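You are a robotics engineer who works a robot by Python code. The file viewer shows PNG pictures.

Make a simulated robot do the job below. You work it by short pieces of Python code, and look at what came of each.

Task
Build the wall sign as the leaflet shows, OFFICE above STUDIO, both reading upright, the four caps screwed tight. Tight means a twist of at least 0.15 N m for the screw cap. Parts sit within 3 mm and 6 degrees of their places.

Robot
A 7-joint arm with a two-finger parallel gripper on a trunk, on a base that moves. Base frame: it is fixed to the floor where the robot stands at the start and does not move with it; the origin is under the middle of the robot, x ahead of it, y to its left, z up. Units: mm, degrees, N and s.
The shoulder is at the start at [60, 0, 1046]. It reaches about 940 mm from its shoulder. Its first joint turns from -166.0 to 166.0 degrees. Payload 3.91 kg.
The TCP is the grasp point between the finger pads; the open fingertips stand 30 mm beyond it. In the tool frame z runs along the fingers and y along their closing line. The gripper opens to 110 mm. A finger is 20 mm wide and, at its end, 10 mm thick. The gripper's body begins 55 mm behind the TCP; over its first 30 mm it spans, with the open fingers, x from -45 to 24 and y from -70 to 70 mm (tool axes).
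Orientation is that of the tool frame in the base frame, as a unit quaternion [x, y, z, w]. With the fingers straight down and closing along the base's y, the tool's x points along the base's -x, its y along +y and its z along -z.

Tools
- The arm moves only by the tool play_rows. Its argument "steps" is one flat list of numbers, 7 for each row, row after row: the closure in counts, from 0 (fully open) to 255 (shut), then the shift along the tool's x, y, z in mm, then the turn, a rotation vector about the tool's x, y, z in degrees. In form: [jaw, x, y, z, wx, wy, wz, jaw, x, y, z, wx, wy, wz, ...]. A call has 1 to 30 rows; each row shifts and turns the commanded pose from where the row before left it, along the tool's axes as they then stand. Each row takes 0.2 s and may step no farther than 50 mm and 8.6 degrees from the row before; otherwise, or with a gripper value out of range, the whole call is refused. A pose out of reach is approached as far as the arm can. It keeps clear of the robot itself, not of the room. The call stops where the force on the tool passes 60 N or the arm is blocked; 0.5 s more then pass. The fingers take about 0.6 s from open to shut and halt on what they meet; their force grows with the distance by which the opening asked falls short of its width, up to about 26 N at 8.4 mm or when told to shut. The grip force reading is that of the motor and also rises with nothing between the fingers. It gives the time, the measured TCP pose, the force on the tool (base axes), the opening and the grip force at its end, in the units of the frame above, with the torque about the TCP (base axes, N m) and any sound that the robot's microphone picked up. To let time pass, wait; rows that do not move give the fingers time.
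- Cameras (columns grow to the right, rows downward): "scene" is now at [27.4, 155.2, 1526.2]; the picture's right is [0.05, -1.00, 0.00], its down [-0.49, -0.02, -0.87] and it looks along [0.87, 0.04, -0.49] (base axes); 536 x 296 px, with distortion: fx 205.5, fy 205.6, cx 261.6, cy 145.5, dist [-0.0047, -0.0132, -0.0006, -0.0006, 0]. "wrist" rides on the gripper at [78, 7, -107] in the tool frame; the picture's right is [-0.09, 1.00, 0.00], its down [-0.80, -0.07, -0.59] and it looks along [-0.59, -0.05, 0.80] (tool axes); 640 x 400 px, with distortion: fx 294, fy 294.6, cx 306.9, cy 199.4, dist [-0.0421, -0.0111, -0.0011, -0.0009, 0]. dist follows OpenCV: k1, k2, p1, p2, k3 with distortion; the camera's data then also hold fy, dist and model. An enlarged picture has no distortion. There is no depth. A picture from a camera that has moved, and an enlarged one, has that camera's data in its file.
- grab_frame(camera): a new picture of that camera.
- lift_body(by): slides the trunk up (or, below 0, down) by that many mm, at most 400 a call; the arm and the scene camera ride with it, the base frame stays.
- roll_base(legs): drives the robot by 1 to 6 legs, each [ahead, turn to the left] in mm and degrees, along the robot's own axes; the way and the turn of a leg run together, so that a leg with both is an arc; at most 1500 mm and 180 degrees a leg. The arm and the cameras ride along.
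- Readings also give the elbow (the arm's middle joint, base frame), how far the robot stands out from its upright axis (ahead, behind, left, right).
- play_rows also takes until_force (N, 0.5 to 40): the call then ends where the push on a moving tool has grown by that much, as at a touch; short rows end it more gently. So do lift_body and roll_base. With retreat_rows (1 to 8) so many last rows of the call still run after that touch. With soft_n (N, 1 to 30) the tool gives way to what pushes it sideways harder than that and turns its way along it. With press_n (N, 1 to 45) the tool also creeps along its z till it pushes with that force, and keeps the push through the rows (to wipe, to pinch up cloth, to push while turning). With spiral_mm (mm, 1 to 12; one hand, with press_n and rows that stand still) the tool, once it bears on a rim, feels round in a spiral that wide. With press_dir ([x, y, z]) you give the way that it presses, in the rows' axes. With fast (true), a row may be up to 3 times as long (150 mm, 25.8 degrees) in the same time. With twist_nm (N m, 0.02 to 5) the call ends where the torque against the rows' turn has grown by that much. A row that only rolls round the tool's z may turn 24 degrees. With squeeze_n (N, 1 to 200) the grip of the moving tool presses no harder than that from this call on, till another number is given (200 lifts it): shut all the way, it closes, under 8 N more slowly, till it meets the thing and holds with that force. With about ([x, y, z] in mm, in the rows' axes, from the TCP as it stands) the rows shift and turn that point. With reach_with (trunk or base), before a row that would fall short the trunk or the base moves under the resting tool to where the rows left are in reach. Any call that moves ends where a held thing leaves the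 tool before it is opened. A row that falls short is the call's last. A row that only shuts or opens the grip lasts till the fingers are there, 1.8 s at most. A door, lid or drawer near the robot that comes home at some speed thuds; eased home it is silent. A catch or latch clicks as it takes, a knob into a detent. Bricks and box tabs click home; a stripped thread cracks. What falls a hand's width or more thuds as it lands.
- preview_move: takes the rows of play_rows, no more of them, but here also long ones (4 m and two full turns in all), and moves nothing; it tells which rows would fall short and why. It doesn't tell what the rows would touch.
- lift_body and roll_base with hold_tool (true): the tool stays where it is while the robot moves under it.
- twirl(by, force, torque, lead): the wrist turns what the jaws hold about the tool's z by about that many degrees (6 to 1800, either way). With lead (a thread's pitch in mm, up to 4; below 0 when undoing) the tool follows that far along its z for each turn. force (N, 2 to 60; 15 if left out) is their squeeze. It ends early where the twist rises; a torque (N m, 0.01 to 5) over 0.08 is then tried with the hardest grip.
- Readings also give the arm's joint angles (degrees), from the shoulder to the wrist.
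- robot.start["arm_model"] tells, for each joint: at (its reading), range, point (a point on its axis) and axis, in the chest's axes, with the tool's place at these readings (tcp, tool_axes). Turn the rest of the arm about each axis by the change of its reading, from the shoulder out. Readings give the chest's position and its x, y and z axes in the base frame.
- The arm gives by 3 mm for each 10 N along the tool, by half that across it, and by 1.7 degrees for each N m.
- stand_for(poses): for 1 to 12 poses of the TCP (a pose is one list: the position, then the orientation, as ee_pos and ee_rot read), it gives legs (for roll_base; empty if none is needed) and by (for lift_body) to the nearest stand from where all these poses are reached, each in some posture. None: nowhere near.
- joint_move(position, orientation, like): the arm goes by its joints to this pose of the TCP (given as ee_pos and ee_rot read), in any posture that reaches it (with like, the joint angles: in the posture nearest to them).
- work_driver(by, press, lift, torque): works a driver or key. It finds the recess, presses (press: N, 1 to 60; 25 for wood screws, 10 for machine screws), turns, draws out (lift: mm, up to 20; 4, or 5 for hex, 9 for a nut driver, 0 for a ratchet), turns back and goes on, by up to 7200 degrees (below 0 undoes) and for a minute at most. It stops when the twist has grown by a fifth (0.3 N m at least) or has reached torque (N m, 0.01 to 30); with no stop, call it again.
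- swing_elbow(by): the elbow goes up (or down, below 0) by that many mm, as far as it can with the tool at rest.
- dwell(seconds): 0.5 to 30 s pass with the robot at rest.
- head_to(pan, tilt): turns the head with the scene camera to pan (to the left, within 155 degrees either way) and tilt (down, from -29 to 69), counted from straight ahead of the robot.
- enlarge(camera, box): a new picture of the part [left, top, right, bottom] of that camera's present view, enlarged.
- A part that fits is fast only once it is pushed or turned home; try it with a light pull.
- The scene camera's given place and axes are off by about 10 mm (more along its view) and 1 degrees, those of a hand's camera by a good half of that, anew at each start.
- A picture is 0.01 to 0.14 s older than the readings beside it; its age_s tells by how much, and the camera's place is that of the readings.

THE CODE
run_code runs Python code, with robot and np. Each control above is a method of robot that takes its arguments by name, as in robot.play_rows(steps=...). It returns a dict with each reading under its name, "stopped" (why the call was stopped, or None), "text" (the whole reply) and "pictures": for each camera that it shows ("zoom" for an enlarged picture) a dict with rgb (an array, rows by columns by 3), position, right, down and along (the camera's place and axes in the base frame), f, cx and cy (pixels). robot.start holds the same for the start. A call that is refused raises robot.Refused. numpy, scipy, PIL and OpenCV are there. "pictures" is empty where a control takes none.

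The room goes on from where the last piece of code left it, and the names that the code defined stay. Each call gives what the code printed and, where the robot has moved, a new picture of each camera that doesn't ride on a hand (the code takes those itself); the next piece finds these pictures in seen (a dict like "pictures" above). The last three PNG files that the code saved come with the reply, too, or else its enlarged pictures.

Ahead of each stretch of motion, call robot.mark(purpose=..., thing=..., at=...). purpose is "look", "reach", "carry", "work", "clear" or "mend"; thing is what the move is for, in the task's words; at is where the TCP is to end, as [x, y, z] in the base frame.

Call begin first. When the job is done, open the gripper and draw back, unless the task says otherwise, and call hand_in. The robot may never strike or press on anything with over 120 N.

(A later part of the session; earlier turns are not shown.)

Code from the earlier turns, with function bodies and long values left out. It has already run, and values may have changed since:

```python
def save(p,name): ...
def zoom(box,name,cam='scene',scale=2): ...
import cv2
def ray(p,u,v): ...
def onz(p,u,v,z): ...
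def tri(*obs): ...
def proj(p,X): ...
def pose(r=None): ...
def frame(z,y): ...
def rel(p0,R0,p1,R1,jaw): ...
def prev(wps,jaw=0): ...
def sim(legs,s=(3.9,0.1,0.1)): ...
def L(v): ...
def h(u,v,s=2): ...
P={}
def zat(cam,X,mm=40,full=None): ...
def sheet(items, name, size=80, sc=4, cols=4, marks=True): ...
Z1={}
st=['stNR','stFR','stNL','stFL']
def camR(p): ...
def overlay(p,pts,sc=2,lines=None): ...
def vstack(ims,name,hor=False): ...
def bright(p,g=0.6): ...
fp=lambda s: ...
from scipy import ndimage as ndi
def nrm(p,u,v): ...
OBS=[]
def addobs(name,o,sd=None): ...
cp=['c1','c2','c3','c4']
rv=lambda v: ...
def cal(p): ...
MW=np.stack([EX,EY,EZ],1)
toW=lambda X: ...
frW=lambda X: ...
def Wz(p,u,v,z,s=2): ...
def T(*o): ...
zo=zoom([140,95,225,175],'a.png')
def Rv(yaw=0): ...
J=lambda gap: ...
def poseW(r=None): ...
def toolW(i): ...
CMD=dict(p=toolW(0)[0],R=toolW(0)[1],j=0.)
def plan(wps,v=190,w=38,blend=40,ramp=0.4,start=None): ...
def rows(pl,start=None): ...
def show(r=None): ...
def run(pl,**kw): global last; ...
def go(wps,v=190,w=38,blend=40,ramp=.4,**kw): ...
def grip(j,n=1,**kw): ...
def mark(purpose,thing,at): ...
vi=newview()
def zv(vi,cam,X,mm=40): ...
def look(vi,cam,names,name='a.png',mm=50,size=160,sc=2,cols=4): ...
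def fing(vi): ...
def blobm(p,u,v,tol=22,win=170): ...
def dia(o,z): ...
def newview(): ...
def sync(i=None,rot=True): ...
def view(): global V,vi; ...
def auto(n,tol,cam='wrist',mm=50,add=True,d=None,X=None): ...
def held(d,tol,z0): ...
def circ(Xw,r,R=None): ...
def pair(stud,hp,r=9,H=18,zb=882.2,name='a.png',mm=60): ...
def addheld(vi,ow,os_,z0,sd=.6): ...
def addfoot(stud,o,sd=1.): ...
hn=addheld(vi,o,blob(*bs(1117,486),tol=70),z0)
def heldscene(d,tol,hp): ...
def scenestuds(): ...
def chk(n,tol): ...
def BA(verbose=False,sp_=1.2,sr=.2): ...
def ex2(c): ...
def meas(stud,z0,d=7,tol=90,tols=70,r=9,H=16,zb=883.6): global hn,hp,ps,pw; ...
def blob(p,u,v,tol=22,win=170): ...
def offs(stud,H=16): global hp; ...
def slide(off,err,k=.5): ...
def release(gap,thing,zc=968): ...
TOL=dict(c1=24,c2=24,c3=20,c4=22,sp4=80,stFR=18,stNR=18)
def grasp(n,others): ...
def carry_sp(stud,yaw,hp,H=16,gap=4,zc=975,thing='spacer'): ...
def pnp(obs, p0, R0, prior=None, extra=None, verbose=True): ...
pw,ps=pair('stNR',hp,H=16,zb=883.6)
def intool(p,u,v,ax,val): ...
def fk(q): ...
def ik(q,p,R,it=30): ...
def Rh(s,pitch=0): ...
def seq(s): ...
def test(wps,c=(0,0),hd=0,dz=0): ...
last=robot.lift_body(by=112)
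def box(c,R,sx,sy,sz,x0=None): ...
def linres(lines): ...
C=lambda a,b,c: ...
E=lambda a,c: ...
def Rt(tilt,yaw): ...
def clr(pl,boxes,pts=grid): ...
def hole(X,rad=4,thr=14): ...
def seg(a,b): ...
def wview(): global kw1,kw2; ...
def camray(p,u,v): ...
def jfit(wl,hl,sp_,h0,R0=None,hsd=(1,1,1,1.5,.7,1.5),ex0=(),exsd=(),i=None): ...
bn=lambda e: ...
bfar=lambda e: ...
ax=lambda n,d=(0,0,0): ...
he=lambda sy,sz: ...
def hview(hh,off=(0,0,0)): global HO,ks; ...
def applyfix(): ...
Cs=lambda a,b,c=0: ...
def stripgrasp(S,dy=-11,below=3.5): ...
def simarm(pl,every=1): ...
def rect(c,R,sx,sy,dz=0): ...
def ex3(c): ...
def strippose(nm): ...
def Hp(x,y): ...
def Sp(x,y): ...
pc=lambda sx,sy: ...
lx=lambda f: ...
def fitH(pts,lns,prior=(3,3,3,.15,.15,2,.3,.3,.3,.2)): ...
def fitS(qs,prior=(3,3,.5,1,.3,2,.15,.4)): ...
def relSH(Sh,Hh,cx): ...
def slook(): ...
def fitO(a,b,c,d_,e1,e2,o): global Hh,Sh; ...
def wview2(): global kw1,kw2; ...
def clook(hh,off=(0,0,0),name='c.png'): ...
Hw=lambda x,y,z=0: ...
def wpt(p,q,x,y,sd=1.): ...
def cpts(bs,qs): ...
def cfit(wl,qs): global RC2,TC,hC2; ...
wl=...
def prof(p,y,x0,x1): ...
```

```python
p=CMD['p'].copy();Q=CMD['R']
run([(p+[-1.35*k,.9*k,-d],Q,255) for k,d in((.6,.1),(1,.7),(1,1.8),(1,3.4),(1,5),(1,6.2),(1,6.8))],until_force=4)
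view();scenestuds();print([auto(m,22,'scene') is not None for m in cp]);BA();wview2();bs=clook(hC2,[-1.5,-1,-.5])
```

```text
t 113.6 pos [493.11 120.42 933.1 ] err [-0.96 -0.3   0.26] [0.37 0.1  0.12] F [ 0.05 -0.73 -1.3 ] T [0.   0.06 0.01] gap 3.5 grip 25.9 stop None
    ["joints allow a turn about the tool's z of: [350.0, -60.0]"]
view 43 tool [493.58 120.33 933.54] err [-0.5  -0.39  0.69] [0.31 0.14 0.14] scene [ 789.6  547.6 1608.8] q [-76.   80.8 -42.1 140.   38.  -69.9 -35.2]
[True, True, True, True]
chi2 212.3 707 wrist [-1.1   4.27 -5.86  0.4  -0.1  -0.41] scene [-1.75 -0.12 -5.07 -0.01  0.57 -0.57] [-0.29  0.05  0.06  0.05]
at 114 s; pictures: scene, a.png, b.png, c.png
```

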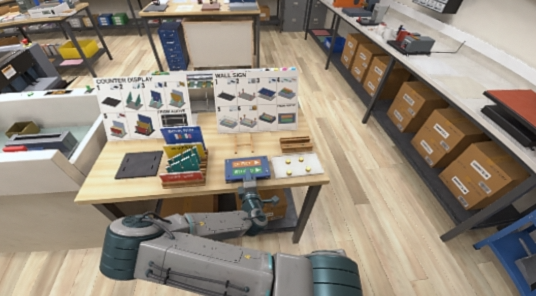

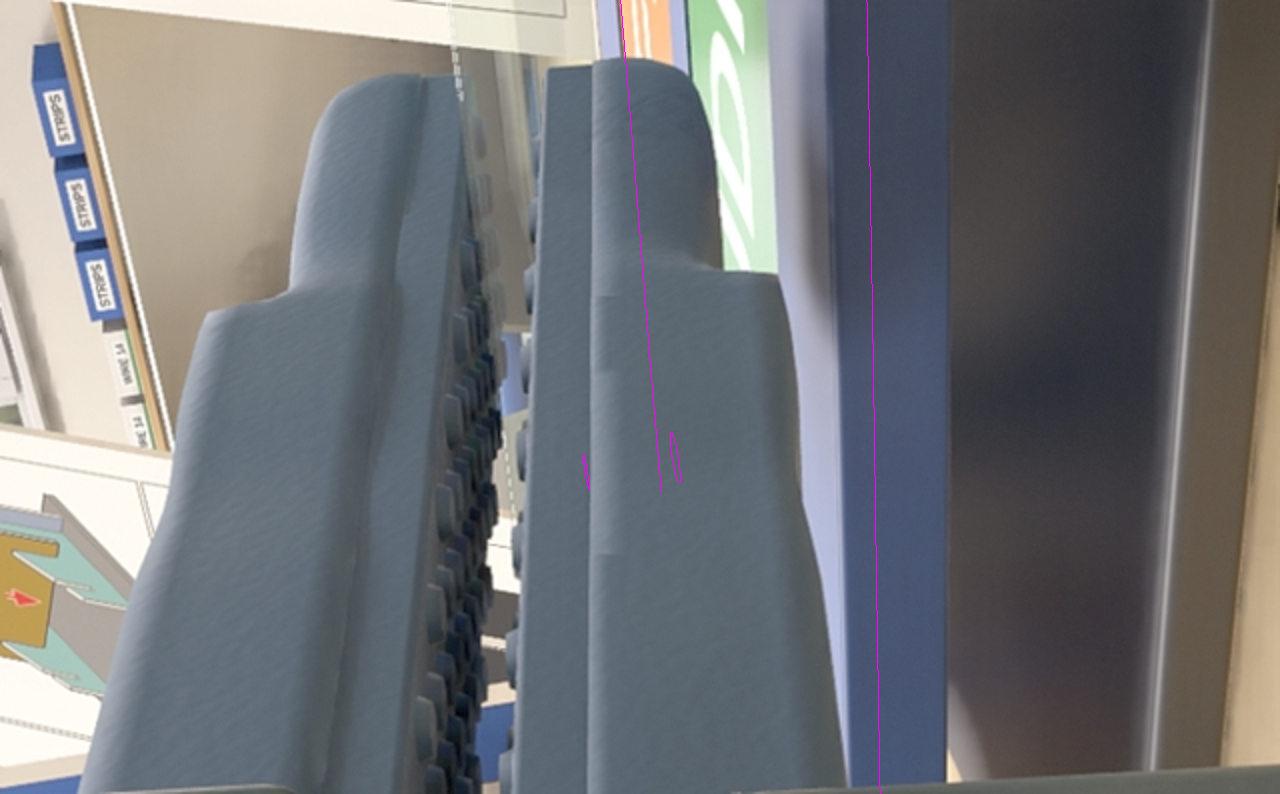

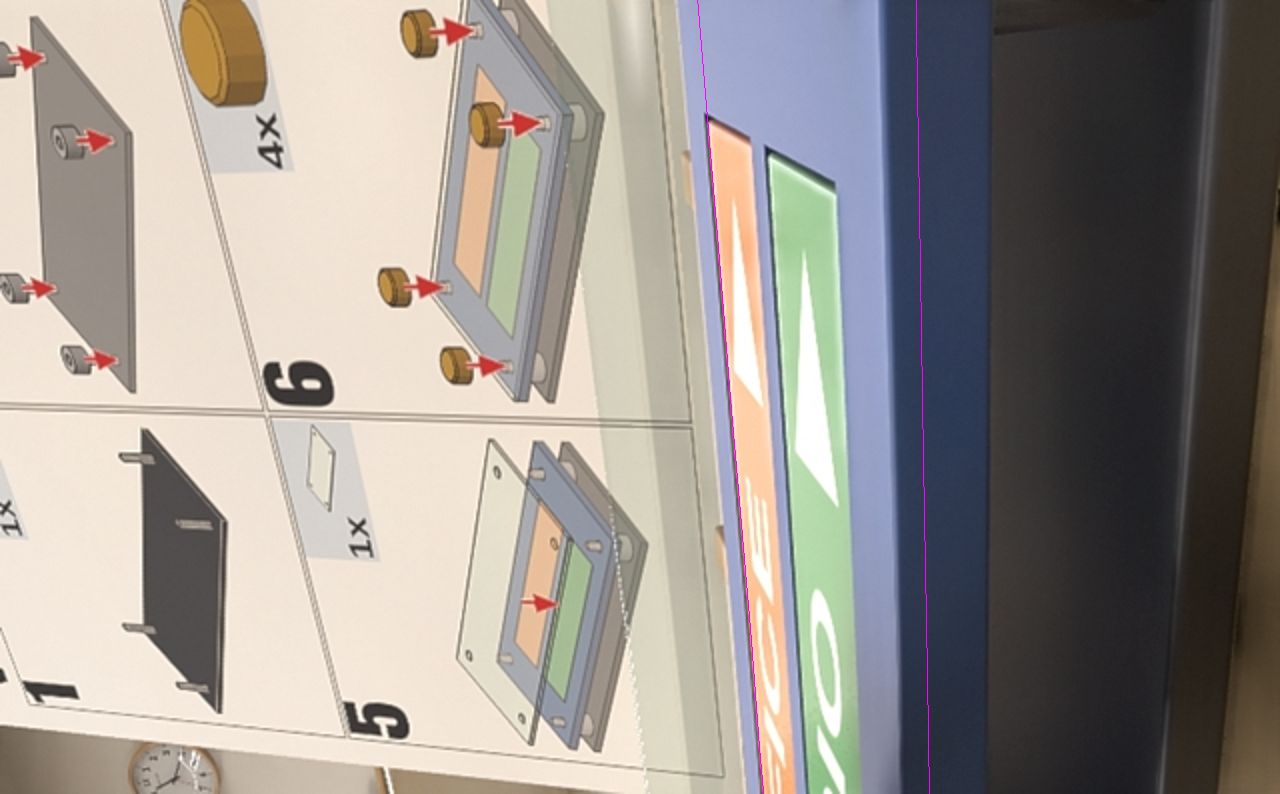

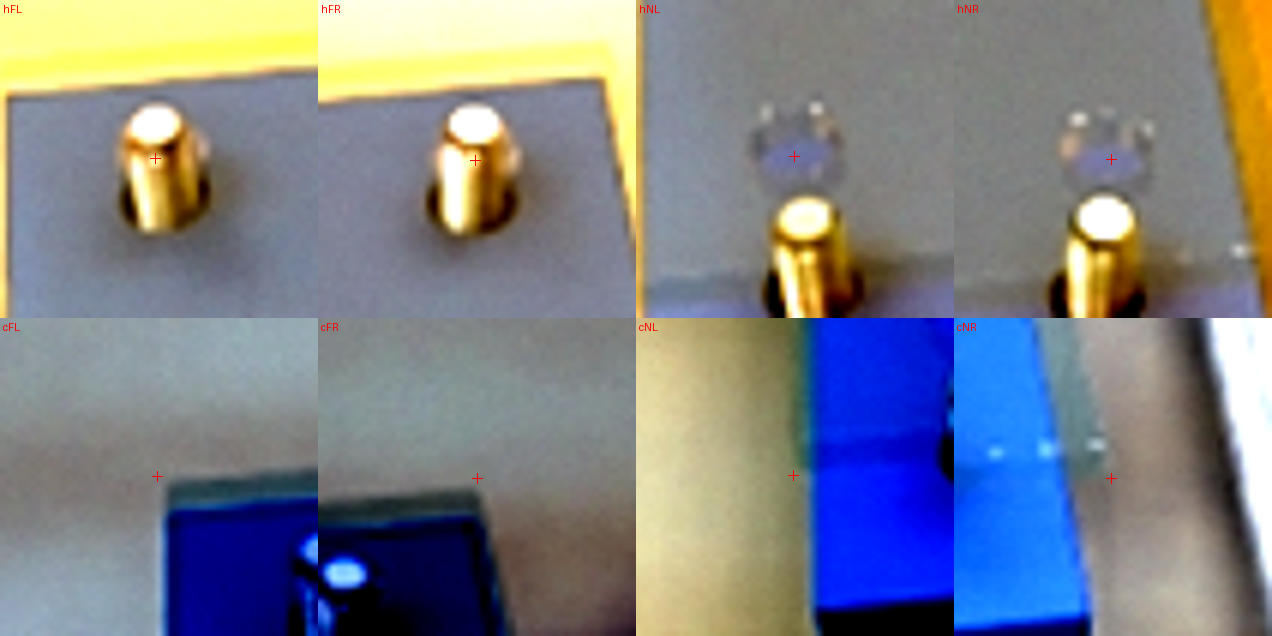

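```python
wl=wpt(kw2,(704,113),38,-62.4)+wpt(kw2,(750,138),4,-62.4)+wpt(kw2,(764,145),-4,-62.4)+wpt(kw2,(835,183),-38,-62.4)+[(kw1,*h(775,250),(Hw(-38,0),Hw(-38,62.4)),1.5),(kw2,*h(861,780),(Hw(-38,0),Hw(-38,62.4)),1)]
o=cfit(wl,[None,None,(797,158),(1107,161),(165,484),(479,488),(794,473),(1109,474)])
t,R=TC
if (t+R.apply([0,12.3,31.6]))[2]-908.3>4.3:
    mark('clear','clear cover',CMD['p']+[-26,0,0])
    grip(J(12.5));view();wview2();bs=clook(hC2,[-1.5,-1,-3])
```

```text
x [-0.47 -1.14 -2.38  0.11  0.21 -0.05  0.5  -0.15  0.68  0.14  0.37 -0.59  0.13  0.   -0.09] 
sd [0.93 0.23 0.26 0.13 0.14 0.17 0.18 0.12 0.84 0.1  0.2  0.16 0.12 0.3  0.14] 
res [ 0.1 -1.   0.  -0.5 -0.  -0.6 -0.   0.2  1.3  0.6  3.3 -0.5 -0.9 -1.  -1.1  1.8 -0.6 -0.5  0.5  0.  -0.2  1.1 -0.3  0.1 -2.   0.8  1.  -1.5  1.2]
tool [493.12 119.2  931.21] err [-0.96 -1.53 -1.63] [0.42 0.37 0.1 ]
[[ 0.36  0.    5.8 ]
 [-0.56 -0.18 -7.01]
 [ 0.61  0.06  5.18]
 [-0.32 -0.11 -7.63]]
far edge above holder [np.float64(1.1), np.float64(0.4)] finger tip above holder 5.632093444541397
t 114.2 pos [493.06 120.64 932.9 ] err [-1.02 -0.08  0.06] [0.22 0.27 0.13] F [ 0.82 -0.99  0.  ] T [0.   0.02 0.01] gap 12.7 grip 0.2 stop None
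    ['mean force: [0.02, 0.17, -0.68]', "joints allow a turn about the tool's z of: [350.0, -60.0]"]
view 44 tool [493.56 120.54 933.38] err [-0.51 -0.18  0.54] [0.23 0.25 0.14] scene [ 789.5  547.6 1608.8] q [-76.   80.8 -42.1 140.   38.  -69.8 -35.2]
at 114 s; pictures: scene, a.png, b.png, c.png
```

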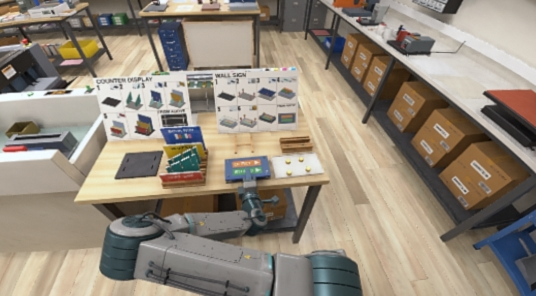

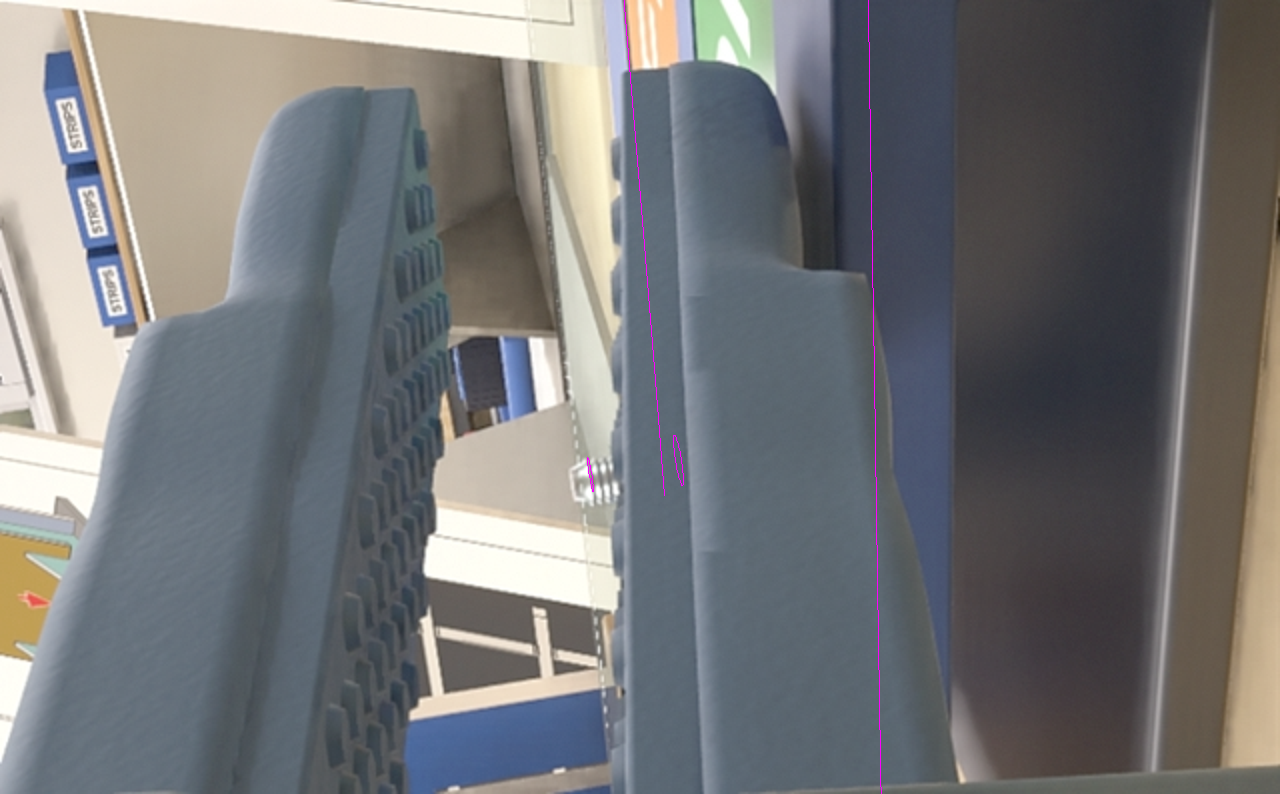

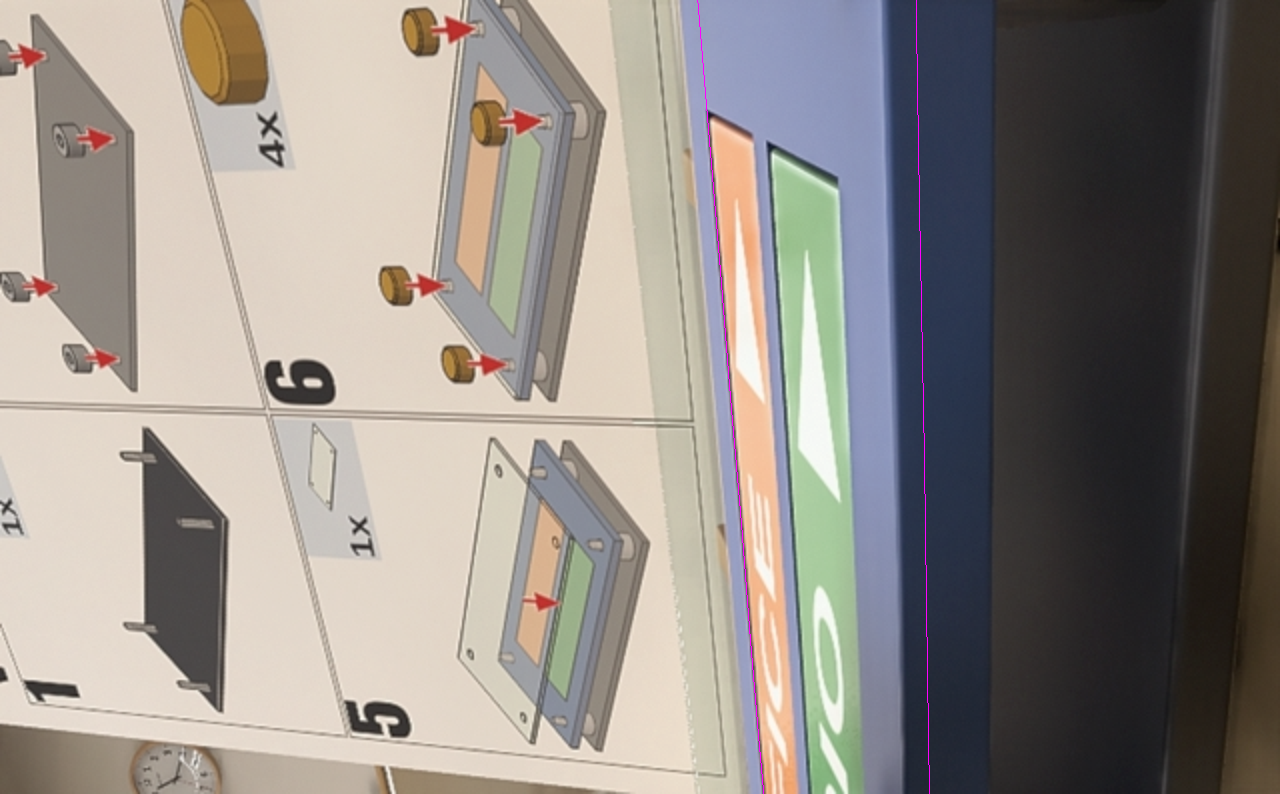

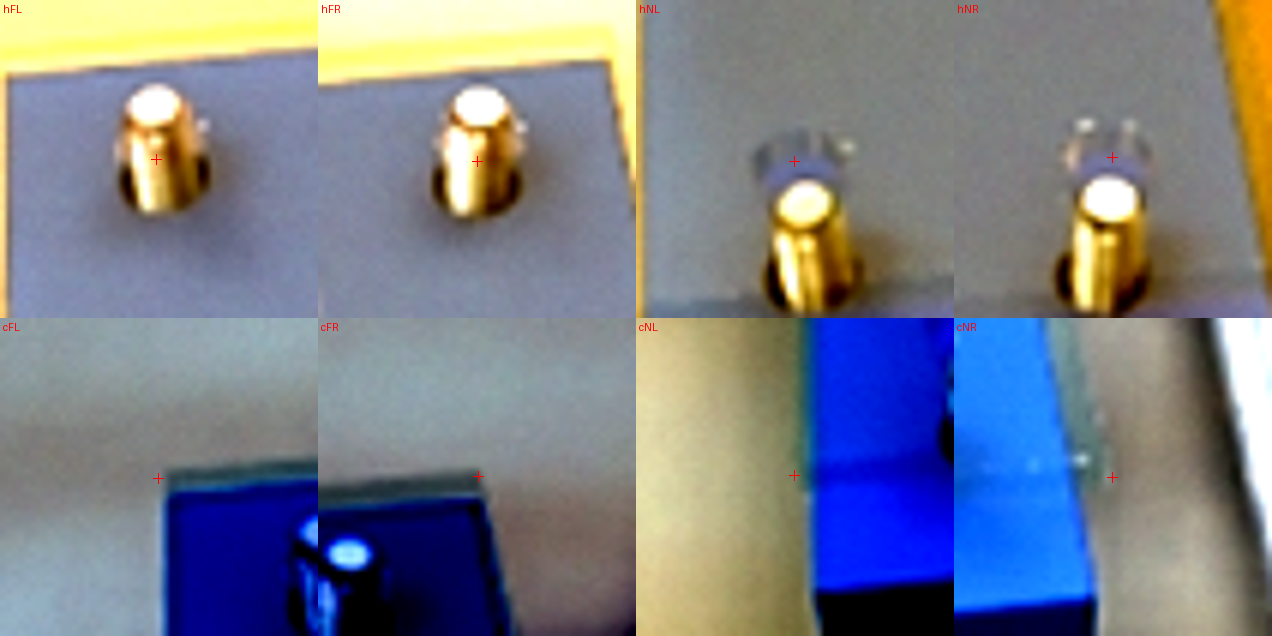

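```python
p=CMD['p'].copy();pl=plan([(p+[-21,0,-.3],)],v=22,ramp=.3);print(robot.preview_move(steps=rows(pl))['text'])
run(pl);view();scenestuds();print([auto(m,22,'scene') is not None for m in cp]);wview2()
ks=zv(vi,'scene',frW([562,120,912]),30);overlay(cal(ks),[P[n] for n in st],2).save('c.png')
```

```text
every row is in reach
t 115.9 pos [472.93 120.61 932.3 ] err [-0.14 -0.12 -0.24] [0.37 0.1  0.12] F [-0.75 -0.15 -0.2 ] T [-0.    0.03 -0.01] gap 12.6 grip 0.2 stop None
    ["joints allow a turn about the tool's z of: [350.0, -40.0]"]
view 45 tool [471.93 120.43 932.76] err [-1.15 -0.29  0.21] [0.35 0.16 0.15] scene [ 789.4  547.7 1608.8] q [-78.1  80.6 -40.1 142.6  40.6 -70.9 -34.8]
[True, True, True, True]
at 116 s; pictures: scene, a.png, b.png, c.png
```

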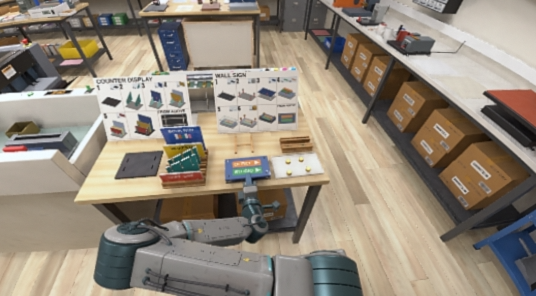

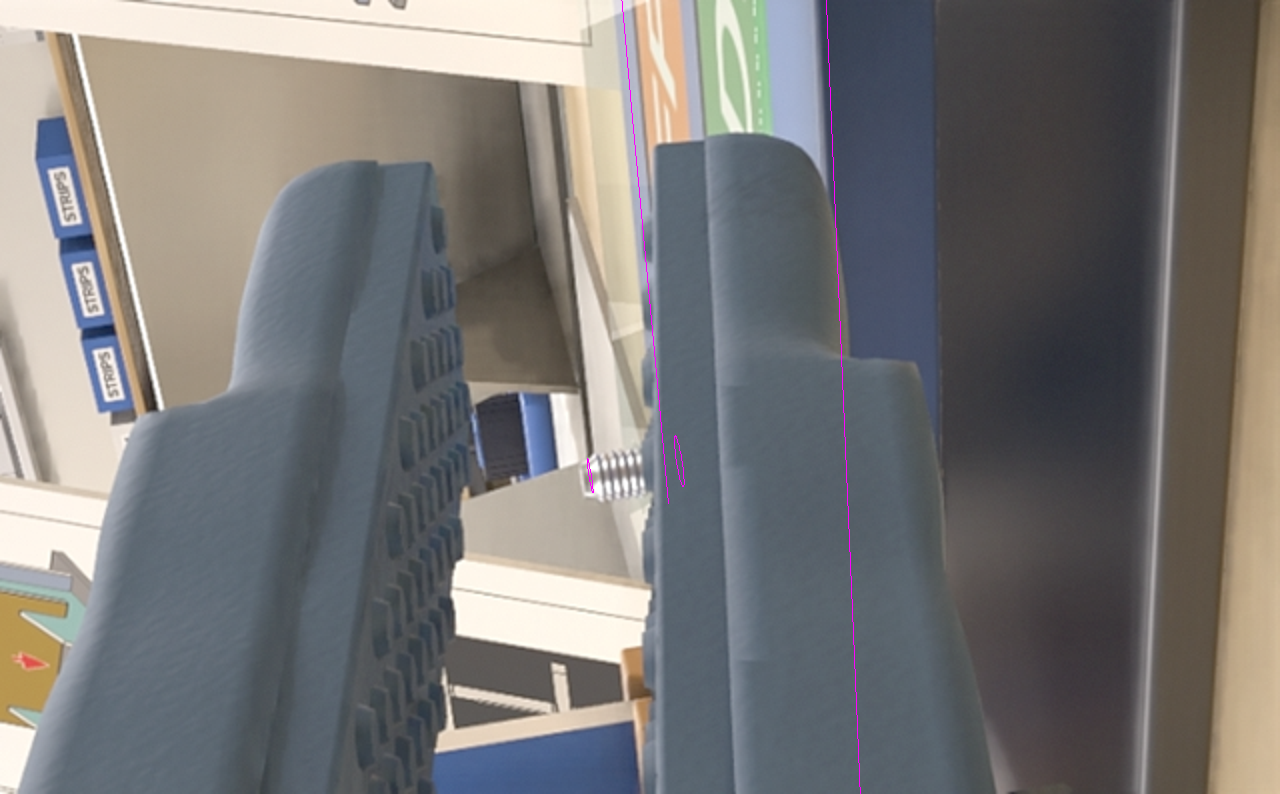

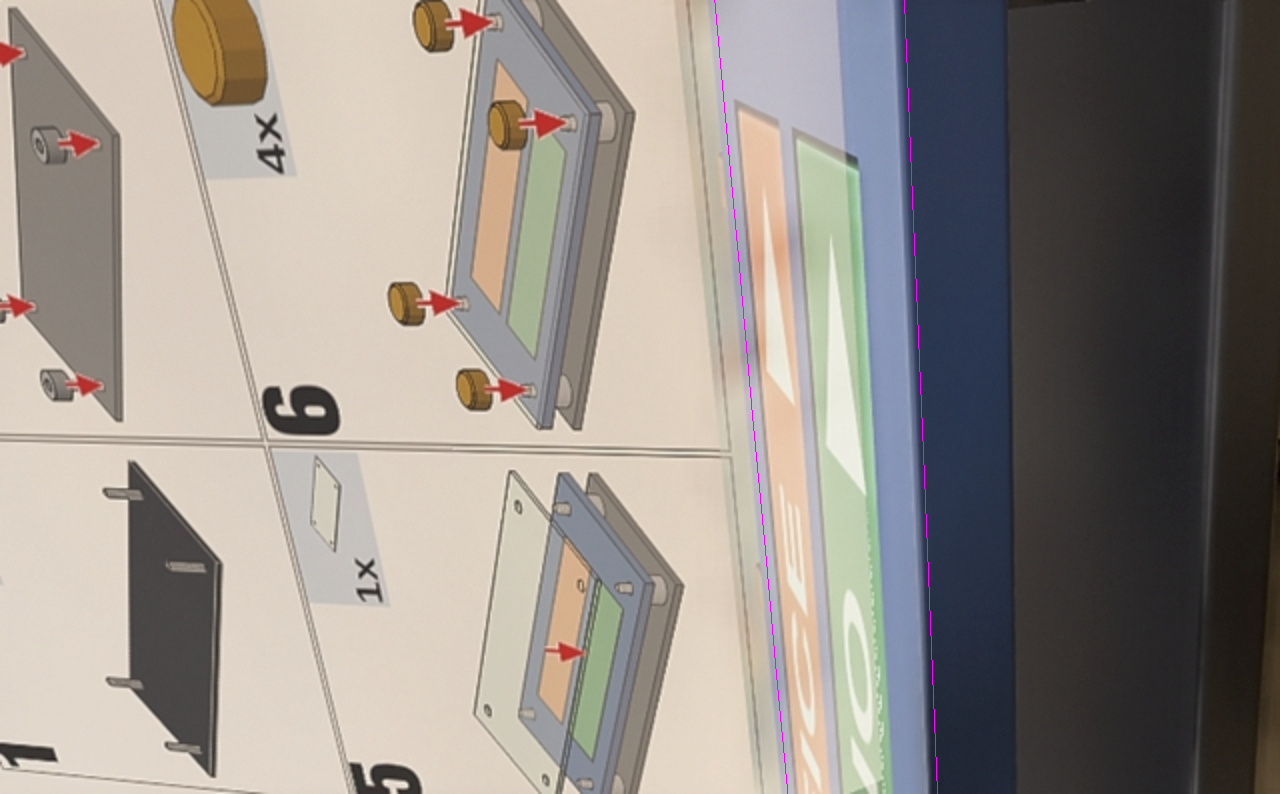

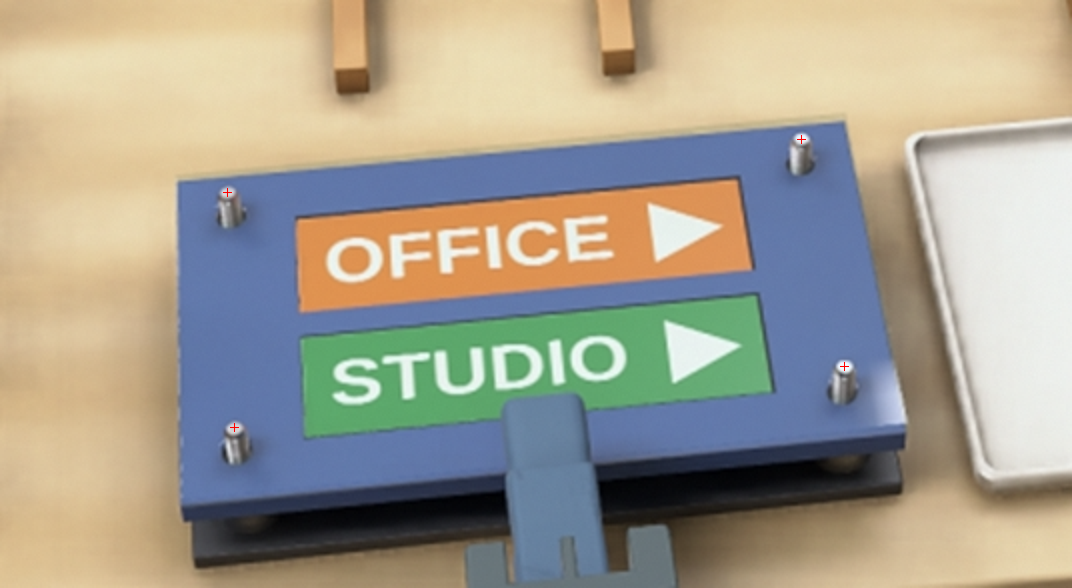

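```python
BA()
FL={}
for n in cp:
    p=Z1[n,'wrist'];c=cal(p);xs,ys=blobm(p,*proj(c,P[n])[0],22)
    D=np.outer((xs-c['cx'])/c['f'],c['right'])+np.outer((ys-c['cy'])/c['f'],c['down'])+c['along'];Q=toW(c['position']+D*(P[n][2]-c['position'][2])/D[:,2:])[:,:2];Q-=Q.mean(0)
    z=((Q[:,0]+1j*Q[:,1])**12).sum();FL[n]=(np.degrees(np.angle(z))/12+15)%30;print(n,toW(P[n]),'flat normal at',FL[n])
zo2=zv(vi,'scene',frW([620,300,960]),200);overlay(zo2,[]).save('a.png')
for n in st:print(n,toW(P[n]))
y1=90+FL['c2'];tg=toW(P['c2'])+[0,0,20.5];p=CMD['p'].copy()
wps=[(p+[8,0,32],),([545,100,1000],Rt(60,90),J(25)),([580,-10,1000],Rt(22,95),J(34)),(tg+[0,0,45],Rv(y1)),(tg,)]
pl=plan(wps,v=150,w=41,blend=18,ramp=.7);print(len(pl),robot.preview_move(steps=rows(pl))['text']);simarm(pl)
```

```text
chi2 216.7 735 wrist [-1.1   4.26 -5.86  0.4  -0.1  -0.41] scene [-1.77 -0.06 -5.13 -0.01  0.57 -0.57] [-0.29  0.05  0.06  0.07]
c1 [523.77 -58.85 896.53] flat normal at 13.92749318776684
c2 [584.53 -67.86 896.55] flat normal at 19.8286775383728
c3 [ 531.98 -146.63  896.56] flat normal at 3.822814371688388
c4 [ 589.46 -130.4   896.49] flat normal at 17.40159710763261
stNR [522.48  40.05 918.8 ]
stFR [602.38  39.95 918.79]
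stNL [522.7  199.99 918.81]
stFL [602.6  199.89 918.8 ]
17 every row is in reach
[474. 121. 937.] tip [504. 121. 932.] cam [364.  26. 944.] [-78.  80. -41. 143.  40. -71. -35.] 0.0 [ 162.  369. 1193.] [272. 121. 969.]
[477. 121. 948.] tip [507. 121. 944.] cam [367.  26. 956.] [-78.  78. -42. 144.  38. -70. -35.] 0.0 [ 162.  367. 1205.] [275. 121. 981.]
[486. 119. 966.] tip [516. 119. 960.] cam [376.  24. 975.] [-78.  75. -46. 145.  33. -69. -36.] 0.0 [ 167.  362. 1228.] [ 285.  119. 1002.]
[509. 112. 980.] tip [537. 112. 971.] cam [ 401.   17. 1004.] [-74.  68. -51. 144.  18. -63. -37.] 0.0 [ 188.  341. 1279.] [ 314.  112. 1044.]
[533. 104. 993.] tip [560. 104. 980.] cam [ 429.    9. 1032.] [-70.  60. -56. 141.   3. -54. -37.] 0.0 [ 205.  310. 1330.] [ 348.  104. 1083.]
[ 548.   89. 1000.] tip [573.  89. 983.] cam [ 452.   -7. 1053.] [-65.  53. -57. 138. -11. -46. -37.] 0.0 [ 223.  274. 1370.] [ 378.   88. 1114.]
[ 556.   67. 1000.] tip [578.  67. 980.] cam [ 469.  -29. 1067.] [-58.  47. -56. 135. -26. -39. -35.] 0.0 [ 242.  233. 1401.] [ 402.   65. 1136.]
[ 563.   44. 1000.] tip [582.  44. 977.] cam [ 487.  -52. 1079.] [-49.  41. -51. 131. -41. -30. -30.] 0.0 [ 257.  185. 1428.] [ 429.   43. 1155.]
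[ 570.   22. 1000.] tip [586.  22. 975.] cam [ 507.  -75. 1090.] [-36.  35. -40. 126. -63. -20. -18.] 0.0 [ 270.  125. 1450.] [ 459.   20. 1172.]
[577.  -1. 999.] tip [590.  -1. 972.] cam [ 528.  -97. 1098.] [ -22.   32.  -28.  120. -108.  -14.   19.] 0.0 [ 282.   74. 1459.] [ 490.   -1. 1185.]
[581. -20. 993.] tip [590. -20. 964.] cam [ 549. -117. 1098.] [ -25.   37.  -36.  115. -122.  -26.   30.] 0.0 [ 299.   91. 1440.] [ 517.  -22. 1188.]
[582. -37. 982.] tip [588. -37. 953.] cam [ 570. -134. 1091.] [ -24.   41.  -39.  110. -129.  -34.   31.] 0.0 [ 319.   94. 1421.] [ 541.  -40. 1183.]
[583. -55. 971.] tip [586. -54. 941.] cam [ 591. -149. 1081.] [ -23.   46.  -40.  104. -135.  -42.   31.] 0.0 [ 340.   92. 1401.] [ 566.  -56. 1175.]
[584. -67. 954.] tip [584. -67. 924.] cam [ 607. -159. 1064.] [ -21.   50.  -40.  100. -138.  -47.   30.] 0.0 [ 358.   89. 1379.] [ 584.  -67. 1159.]
[585. -68. 933.] tip [585. -68. 903.] cam [ 607. -161. 1043.] [ -20.   52.  -38.  100. -136.  -45.   29.] 0.0 [ 367.   86. 1368.] [ 585.  -68. 1138.]
[585. -68. 921.] tip [585. -68. 891.] cam [ 607. -161. 1031.] [ -19.   53.  -37.  100. -135.  -44.   29.] 0.0 [ 372.   85. 1361.] [ 585.  -68. 1126.]
[585. -68. 917.] tip [585. -68. 887.] cam [ 607. -161. 1027.] [ -19.   53.  -37.  100. -135.  -43.   28.] 0.0 [ 373.   85. 1359.] [ 585.  -68. 1122.]
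at 116 s; pictures: scene, a.png
```

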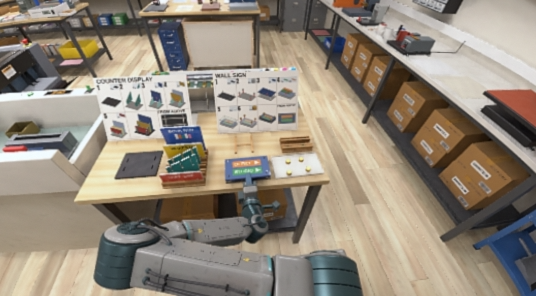

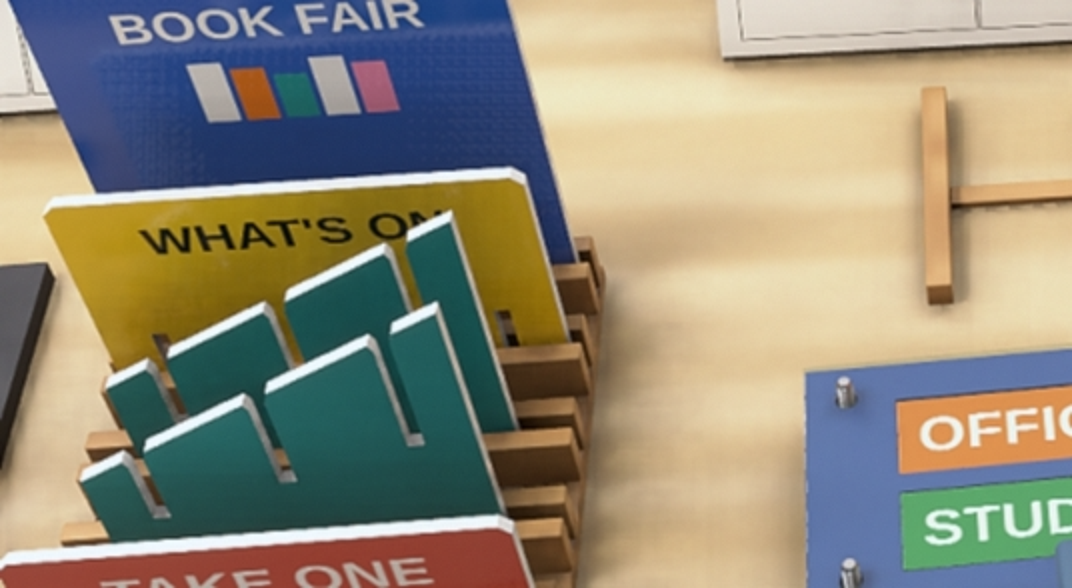

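```python
for a,b in [((577,276),(438,303)),((586,222),(451,211)),((636,203),(520,171)),((625,421),(510,517))]:print(T((zo,*a),(zo2,*b)))
o_,d_=ray(cal(zo),*h(617,60));o_=toW(o_);d_=d_@MW;print('blue top',o_+d_*(690-o_[0])/d_[0])
wps=[(p+[10,0,32],),([555,105,1000],Rt(60,90),J(25)),([605,55,995],Rt(22,95),J(34)),(tg+[0,10,50],Rv(y1)),(tg+[0,0,25],),(tg,)]
pl=plan(wps,v=150,w=36,blend=18,ramp=.7);print(len(pl),robot.preview_move(steps=rows(pl))['text']);simarm(pl)
```

```text
(array([ 568.05,  317.77, 1015.06]), [0.16, 0.16])
(array([ 610.75,  318.23, 1012.63]), [0.27, 0.27])
(array([646.36, 301.51, 993.64]), [0.22, 0.22])
(array([524.  , 303.61, 959.1 ]), [0.0, 0.0])
blue top [ 690.    302.02 1052.51]
19 every row is in reach
[474. 121. 936.] tip [504. 121. 932.] cam [364.  26. 944.] [-78.  80. -41. 143.  40. -71. -35.] 0.0 [ 162.  369. 1193.] [272. 121. 969.]
[478. 121. 948.] tip [508. 121. 944.] cam [368.  26. 956.] [-78.  78. -42. 144.  38. -70. -35.] 0.0 [ 163.  367. 1205.] [276. 121. 980.]
[488. 119. 965.] tip [518. 119. 960.] cam [378.  24. 974.] [-78.  75. -46. 144.  34. -69. -36.] 0.0 [ 168.  362. 1226.] [ 286.  119. 1000.]
[510. 115. 978.] tip [539. 115. 969.] cam [ 402.   20. 1000.] [-74.  69. -51. 144.  20. -63. -37.] 0.0 [ 186.  344. 1272.] [ 314.  115. 1037.]
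[534. 110. 989.] tip [561. 110. 977.] cam [ 429.   15. 1025.] [-71.  62. -55. 141.   7. -55. -38.] 0.0 [ 203.  318. 1317.] [ 346.  110. 1072.]
[555. 102. 998.] tip [581. 102. 983.] cam [ 456.    7. 1046.] [-67.  55. -56. 137.  -6. -47. -37.] 0.0 [ 218.  287. 1355.] [ 379.  102. 1103.]
[565.  95. 999.] tip [589.  95. 981.] cam [ 473.   -1. 1059.] [-62.  50. -55. 134. -17. -39. -36.] 0.0 [ 230.  257. 1384.] [ 402.   94. 1124.]
[574.  86. 998.] tip [595.  86. 977.] cam [ 491.  -10. 1070.] [-56.  45. -52. 130. -29. -31. -33.] 0.0 [ 244.  221. 1409.] [ 427.   85. 1141.]
[583.  77. 997.] tip [602.  77. 974.] cam [ 510.  -19. 1079.] [-47.  39. -44. 126. -42. -21. -28.] 0.0 [ 259.  176. 1432.] [ 454.   76. 1157.]
[592.  68. 996.] tip [608.  68. 971.] cam [ 531.  -28. 1087.] [-30.  34. -25. 121. -64.  -8. -16.] 0.0 [ 277.  107. 1453.] [ 483.   67. 1170.]
[599.  59. 995.] tip [612.  59. 968.] cam [ 550.  -37. 1093.] [  2.  33.  11. 115. -50.  11. -41.] 0.0 [ 299.    1. 1455.] [ 512.   58. 1181.]
[602.  39. 991.] tip [612.  39. 963.] cam [ 568.  -57. 1095.] [ 16.  37.  26. 111. -46.  22. -53.] 0.0 [ 310.  -52. 1440.] [ 536.   38. 1185.]
[597.  12. 984.] tip [604.  12. 955.] cam [ 579.  -85. 1092.] [ 24.  40.  32. 108. -43.  29. -65.] 0.0 [ 314.  -88. 1427.] [ 549.    9. 1184.]
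[592. -16. 977.] tip [596. -16. 948.] cam [ 590. -112. 1087.] [ 29.  43.  36. 105. -41.  36. -74.] 0.0 [ 317. -115. 1413.] [ 563.  -18. 1180.]
[587. -43. 971.] tip [589. -43. 941.] cam [ 602. -137. 1081.] [ 33.  46.  38. 102. -39.  43. -82.] 0.0 [ 321. -136. 1399.] [ 577.  -45. 1175.]
[585. -63. 953.] tip [585. -63. 923.] cam [ 607. -156. 1063.] [ 34.  49.  37. 100. -40.  45. -86.] 0.0 [ 328. -148. 1384.] [ 585.  -63. 1158.]
[585. -68. 933.] tip [585. -68. 903.] cam [ 607. -161. 1043.] [ 33.  51.  36. 100. -41.  44. -86.] 0.0 [ 335. -151. 1373.] [ 585.  -68. 1138.]
[585. -68. 921.] tip [585. -68. 891.] cam [ 607. -161. 1031.] [ 33.  52.  35. 100. -42.  42. -85.] 0.0 [ 340. -151. 1366.] [ 585.  -68. 1126.]
[585. -68. 917.] tip [585. -68. 887.] cam [ 607. -161. 1027.] [ 32.  52.  35. 100. -42.  42. -85.] 0.0 [ 342. -151. 1363.] [ 585.  -68. 1122.]
at 116 s; pictures: scene
```

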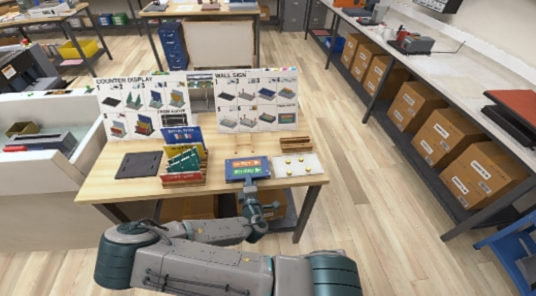

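```python
wps=[(p+[10,0,32],),([555,110,1000],Rt(60,90),J(25)),([608,72,995],Rt(22,95),J(35)),(tg+[0,10,52],Rv(y1)),(tg+[0,0,27],),(tg,)]
pl=plan(wps,v=150,w=36,blend=18,ramp=.8);print(len(pl),robot.preview_move(steps=rows(pl))['text'])
CMD['p']=CMD['p']+0
mark('reach','screw cap',tg);run(pl);view()
TOL.update(c1=24,c2=24,c3=20,c4=22)
hp=chk('c2',24);print([auto(m,TOL[m],mm=70) is not None for m in('c1','c3','c4')],toW(last['elbow']))
```

```text
20 every row is in reach
t 120.7 pos [583.76 -68.7  917.1 ] err [-0.77 -0.84  0.05] [ 0.24 -0.1   0.2 ] F [-0.3  -0.96 -0.2 ] T [-0.03  0.01  0.  ] gap 35.3 grip 0.1 stop None
    ["joints allow a turn about the tool's z of: [340.0, -100.0]"]
view 46 tool [583.72 -68.37 916.09] err [-0.81 -0.52 -0.96] [ 0.23 -0.1   0.2 ] scene [ 789.2  547.4 1609.1] q [ 36.8  54.9  40.6  99.9 -49.   44.5 -81. ]
Traceback (most recent call last):
  File "code95", line 7, in <module>
    hp=chk('c2',24);print([auto(m,TOL[m],mm=70) is not None for m in('c1','c3','c4')],toW(last['elbow']))
  File "code26", line 15, in chk
    o=auto(n,tol,mm=70);X=toW(onz(cal(o[0]),*o[1:],P[n][2]));t,R=toolW(vi);print(n,'in tool',R.inv().apply(X-t));overlay(cal(o[0]),[P[n]],1).save('a.png');return R.inv().apply(X-t)
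                                      ~^^^
TypeError: 'NoneType' object is not subscriptable
at 121 s; pictures: scene, 757_zoom.png
```

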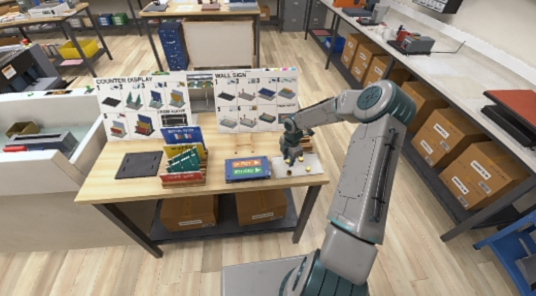

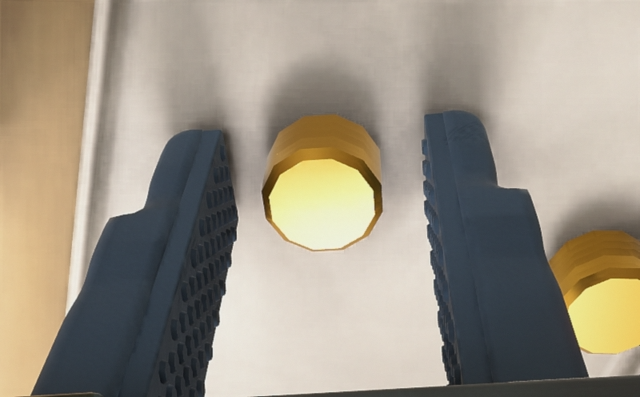

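```python
_blobm=blobm
def blobm(p,u,v,tol=22,win=170):
    if tol>0:return _blobm(p,u,v,tol,win)
    im=p['rgb'].astype(float);g=np.sqrt(sum(ndi.gaussian_gradient_magnitude(im[...,k],.9)**2 for k in range(3)))
    yy,xx=np.mgrid[:g.shape[0],:g.shape[1]];m=(g<-tol)&((xx-u)**2+(yy-v)**2<win**2);m=ndi.binary_opening(m,np.ones((3,3)))
    lab,_=ndi.label(m);l=lab[int(round(v)),int(round(u))]
    if l==0:return np.array([int(u)]),np.array([int(v)])
    m=ndi.binary_dilation(ndi.binary_fill_holes(lab==l),cv2.getStructuringElement(cv2.MORPH_ELLIPSE,(5,5) if p['cam']=='wrist' else (3,3)))
    return xx[m],yy[m]
def auto2(n,cam='wrist',**k):
    for tol in((-5,-8,18) if cam=='wrist' else ((45,) if n[:2]=='st' else (22,-8,35))):
        o=auto(n,tol,cam,**k)
        if o:return o
def heldcap(z0):
    t,R=toolW(vi);X=frW(t+R.apply([0,0,z0]));o=auto2('held',add=False,d=18.2,X=X,mm=50)
    c=cal(o[0]);oo,dd=ray(c,*o[1:]);ot=R.inv().apply(toW(oo)-t);dt=R.inv().apply(dd@MW)
    print('dia',dia(o,X[2]));return ot+dt*(z0-ot[2])/dt[2],o
its=[]
for n in cp+['stFR','stNR']:
    o=auto2(n,mm=70)
    if o:its.append((n,o[0],o[1:]))
sheet(its,'a.png',200,1,cols=5);scenestuds();BA();t,R=toolW(vi);print(R.inv().apply(toW(P['c2'])-t),t-CMD['p'])
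```

```text
chi2 225.2 755 wrist [-1.15  4.27 -5.94  0.43 -0.11 -0.41] scene [-1.8  -0.21 -5.15 -0.02  0.57 -0.57] [-0.29  0.05  0.07  0.07]
[-1.07 -0.85 19.  ] [-0.5  -1.28 -1.42]
at 121 s; pictures: a.png
```

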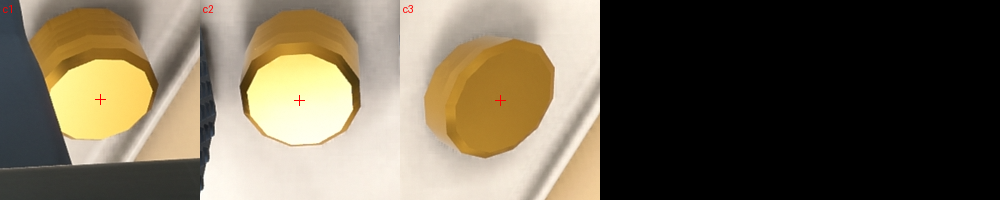

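```python
OBS[:]=[x for x in OBS if x[:3]!=(vi,'wrist','c1')]
CMD['p']=CMD['p']+[-.5,-.7,-.7];CMD['R']=rv([.2,0,.15])*CMD['R']
q_=CMD['p']+[0,0,1.6]+CMD['R'].apply([-1,0,0])
run([(q_,Rv(y1),J(30)),(q_,Rv(y1),255)])
def capheld(n,others):
    view();print([auto2(m,mm=70) is not None for m in others]);scenestuds();BA();t,R=toolW(vi)
    hp,o=heldcap(R.inv().apply(toW(P[n])-t)[2]);print('held',hp);return hp
def yawof(R):y=R.apply([0,1,0]);return np.degrees(np.arctan2(-y[0],y[1]))
def vplan(pts,y0,y1,j1=None,v=190,wmax=100,blend=20,ramp=.7,zfree=945):
    # upright hand: path through pts, yaw y0->y1 spread over the part of the way above zfree
    while True:
        pl=plan([(q,None,CMD['j']) for q in pts],v=v,blend=blend,ramp=ramp)
        w=np.array([min(1,max(0,(min(a[0][2],b[0][2])-zfree)/12)) for a,b in zip([(CMD['p'],)]+pl[:-1],pl)]);w[-1]=0;w[0]*=.4;w[-2]*=.4
        if w.sum()>0 and abs(y1-y0)/w.sum()<=wmax*.2:break
        v*=.93
    k=np.cumsum(w)/w.sum();j1=CMD['j'] if j1 is None else j1
    return [(a[0],Rv(y0+(y1-y0)*s),CMD['j']+(j1-CMD['j'])*s) for a,s in zip(pl,k)]
def qend(pl):
    q=np.array(last['joint angles']);CH=toW(last['chest position'])
    for a,A,j in pl:q,e=ik(q,a-CH,A)
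    return q,e
def capcarry(stud,hp,y0,gap=24):
    global YAW
    p=CMD['p'].copy();y=y0+60
    for _ in range(3):
        tg=toW(P[stud])+[0,0,14+gap]-Rv(y).apply(hp)
        pl=vplan([[p[0],p[1],tg[2]+2],tg+[0,0,12],tg],y0,y);q,e=qend(pl);YAW=y;y=y+(q[6]+158)
    print(len(pl),YAW,q,robot.preview_move(steps=rows(pl))['text'])
    mark('carry','screw cap',tg-[0,0,gap+4]);run(pl);view()
hp=capheld('c2',['c3'])
capcarry('stFL',hp,y1)
def capmeas(stud,z0):
    global hp,hn,pw,ps
    hp,ow=heldcap(z0);t,R=toolW(vi);os_=auto2('held','scene',add=False,d=18.2,X=frW(t+R.apply(hp)))
    hn=addheld(vi,ow,None,z0,.4);scenestuds()
    print([(n,auto2(n) is not None) for n in st])
    BA();pw,ps=pair(stud,hp,r=10.3,H=14,zb=912.8);return offs(stud,14)
off,err=capmeas('stFL',hp[2])
```

```text
t 121.4 pos [583.07 -66.62 918.7 ] err [-0.62  1.    0.75] [-0.34 -0.02  0.09] F [-0.02 -0.61  0.3 ] T [-0.03 -0.01  0.02] gap 20.6 grip 25.2 stop None
    ["joints allow a turn about the tool's z of: [340.0, -100.0]"]
view 47 tool [584.02 -67.1  918.62] err [0.33 0.51 0.67] [-0.33  0.01  0.17] scene [ 789.   547.4 1609.1] q [ 36.3  54.6  40.5 100.  -49.1  44.8 -80.6]
[True]
chi2 227.4 769 wrist [-1.09  4.26 -5.92  0.41 -0.1  -0.41] scene [-1.85 -0.14 -5.13 -0.01  0.57 -0.57] [-0.28  0.08  0.06  0.06]
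dia 18.927995758451416
held [-2.85 -0.24 21.8 ]
13 216.76257249060203 [  16.25   64.61   63.01   87.46  -60.98   67.02 -157.77] every row is in reach
Traceback (most recent call last):
  File "code97", line 32, in <module>
    capcarry('stFL',hp,y1)
    ~~~~~~~~^^^^^^^^^^^^^^
  File "code97", line 30, in capcarry
    mark('carry','screw cap',tg-[0,0,gap+4]);run(pl);view()
                                             ~~~^^^^
  File "code16", line 43, in run
    c=pl[i:i+30];last=robot.play_rows(steps=rows(c),**kw);CMD.update(p=c[-1][0],R=c[-1][1],j=c[-1][2])
                      ~~~~~~~~~~~~~~~^^^^^^^^^^^^^^^^^^^^
Refused: row 4 steps farther than a row can; nothing moved
at 121 s; pictures: scene, 785_zoom.png, 786_zoom.png, 787_zoom.png
```

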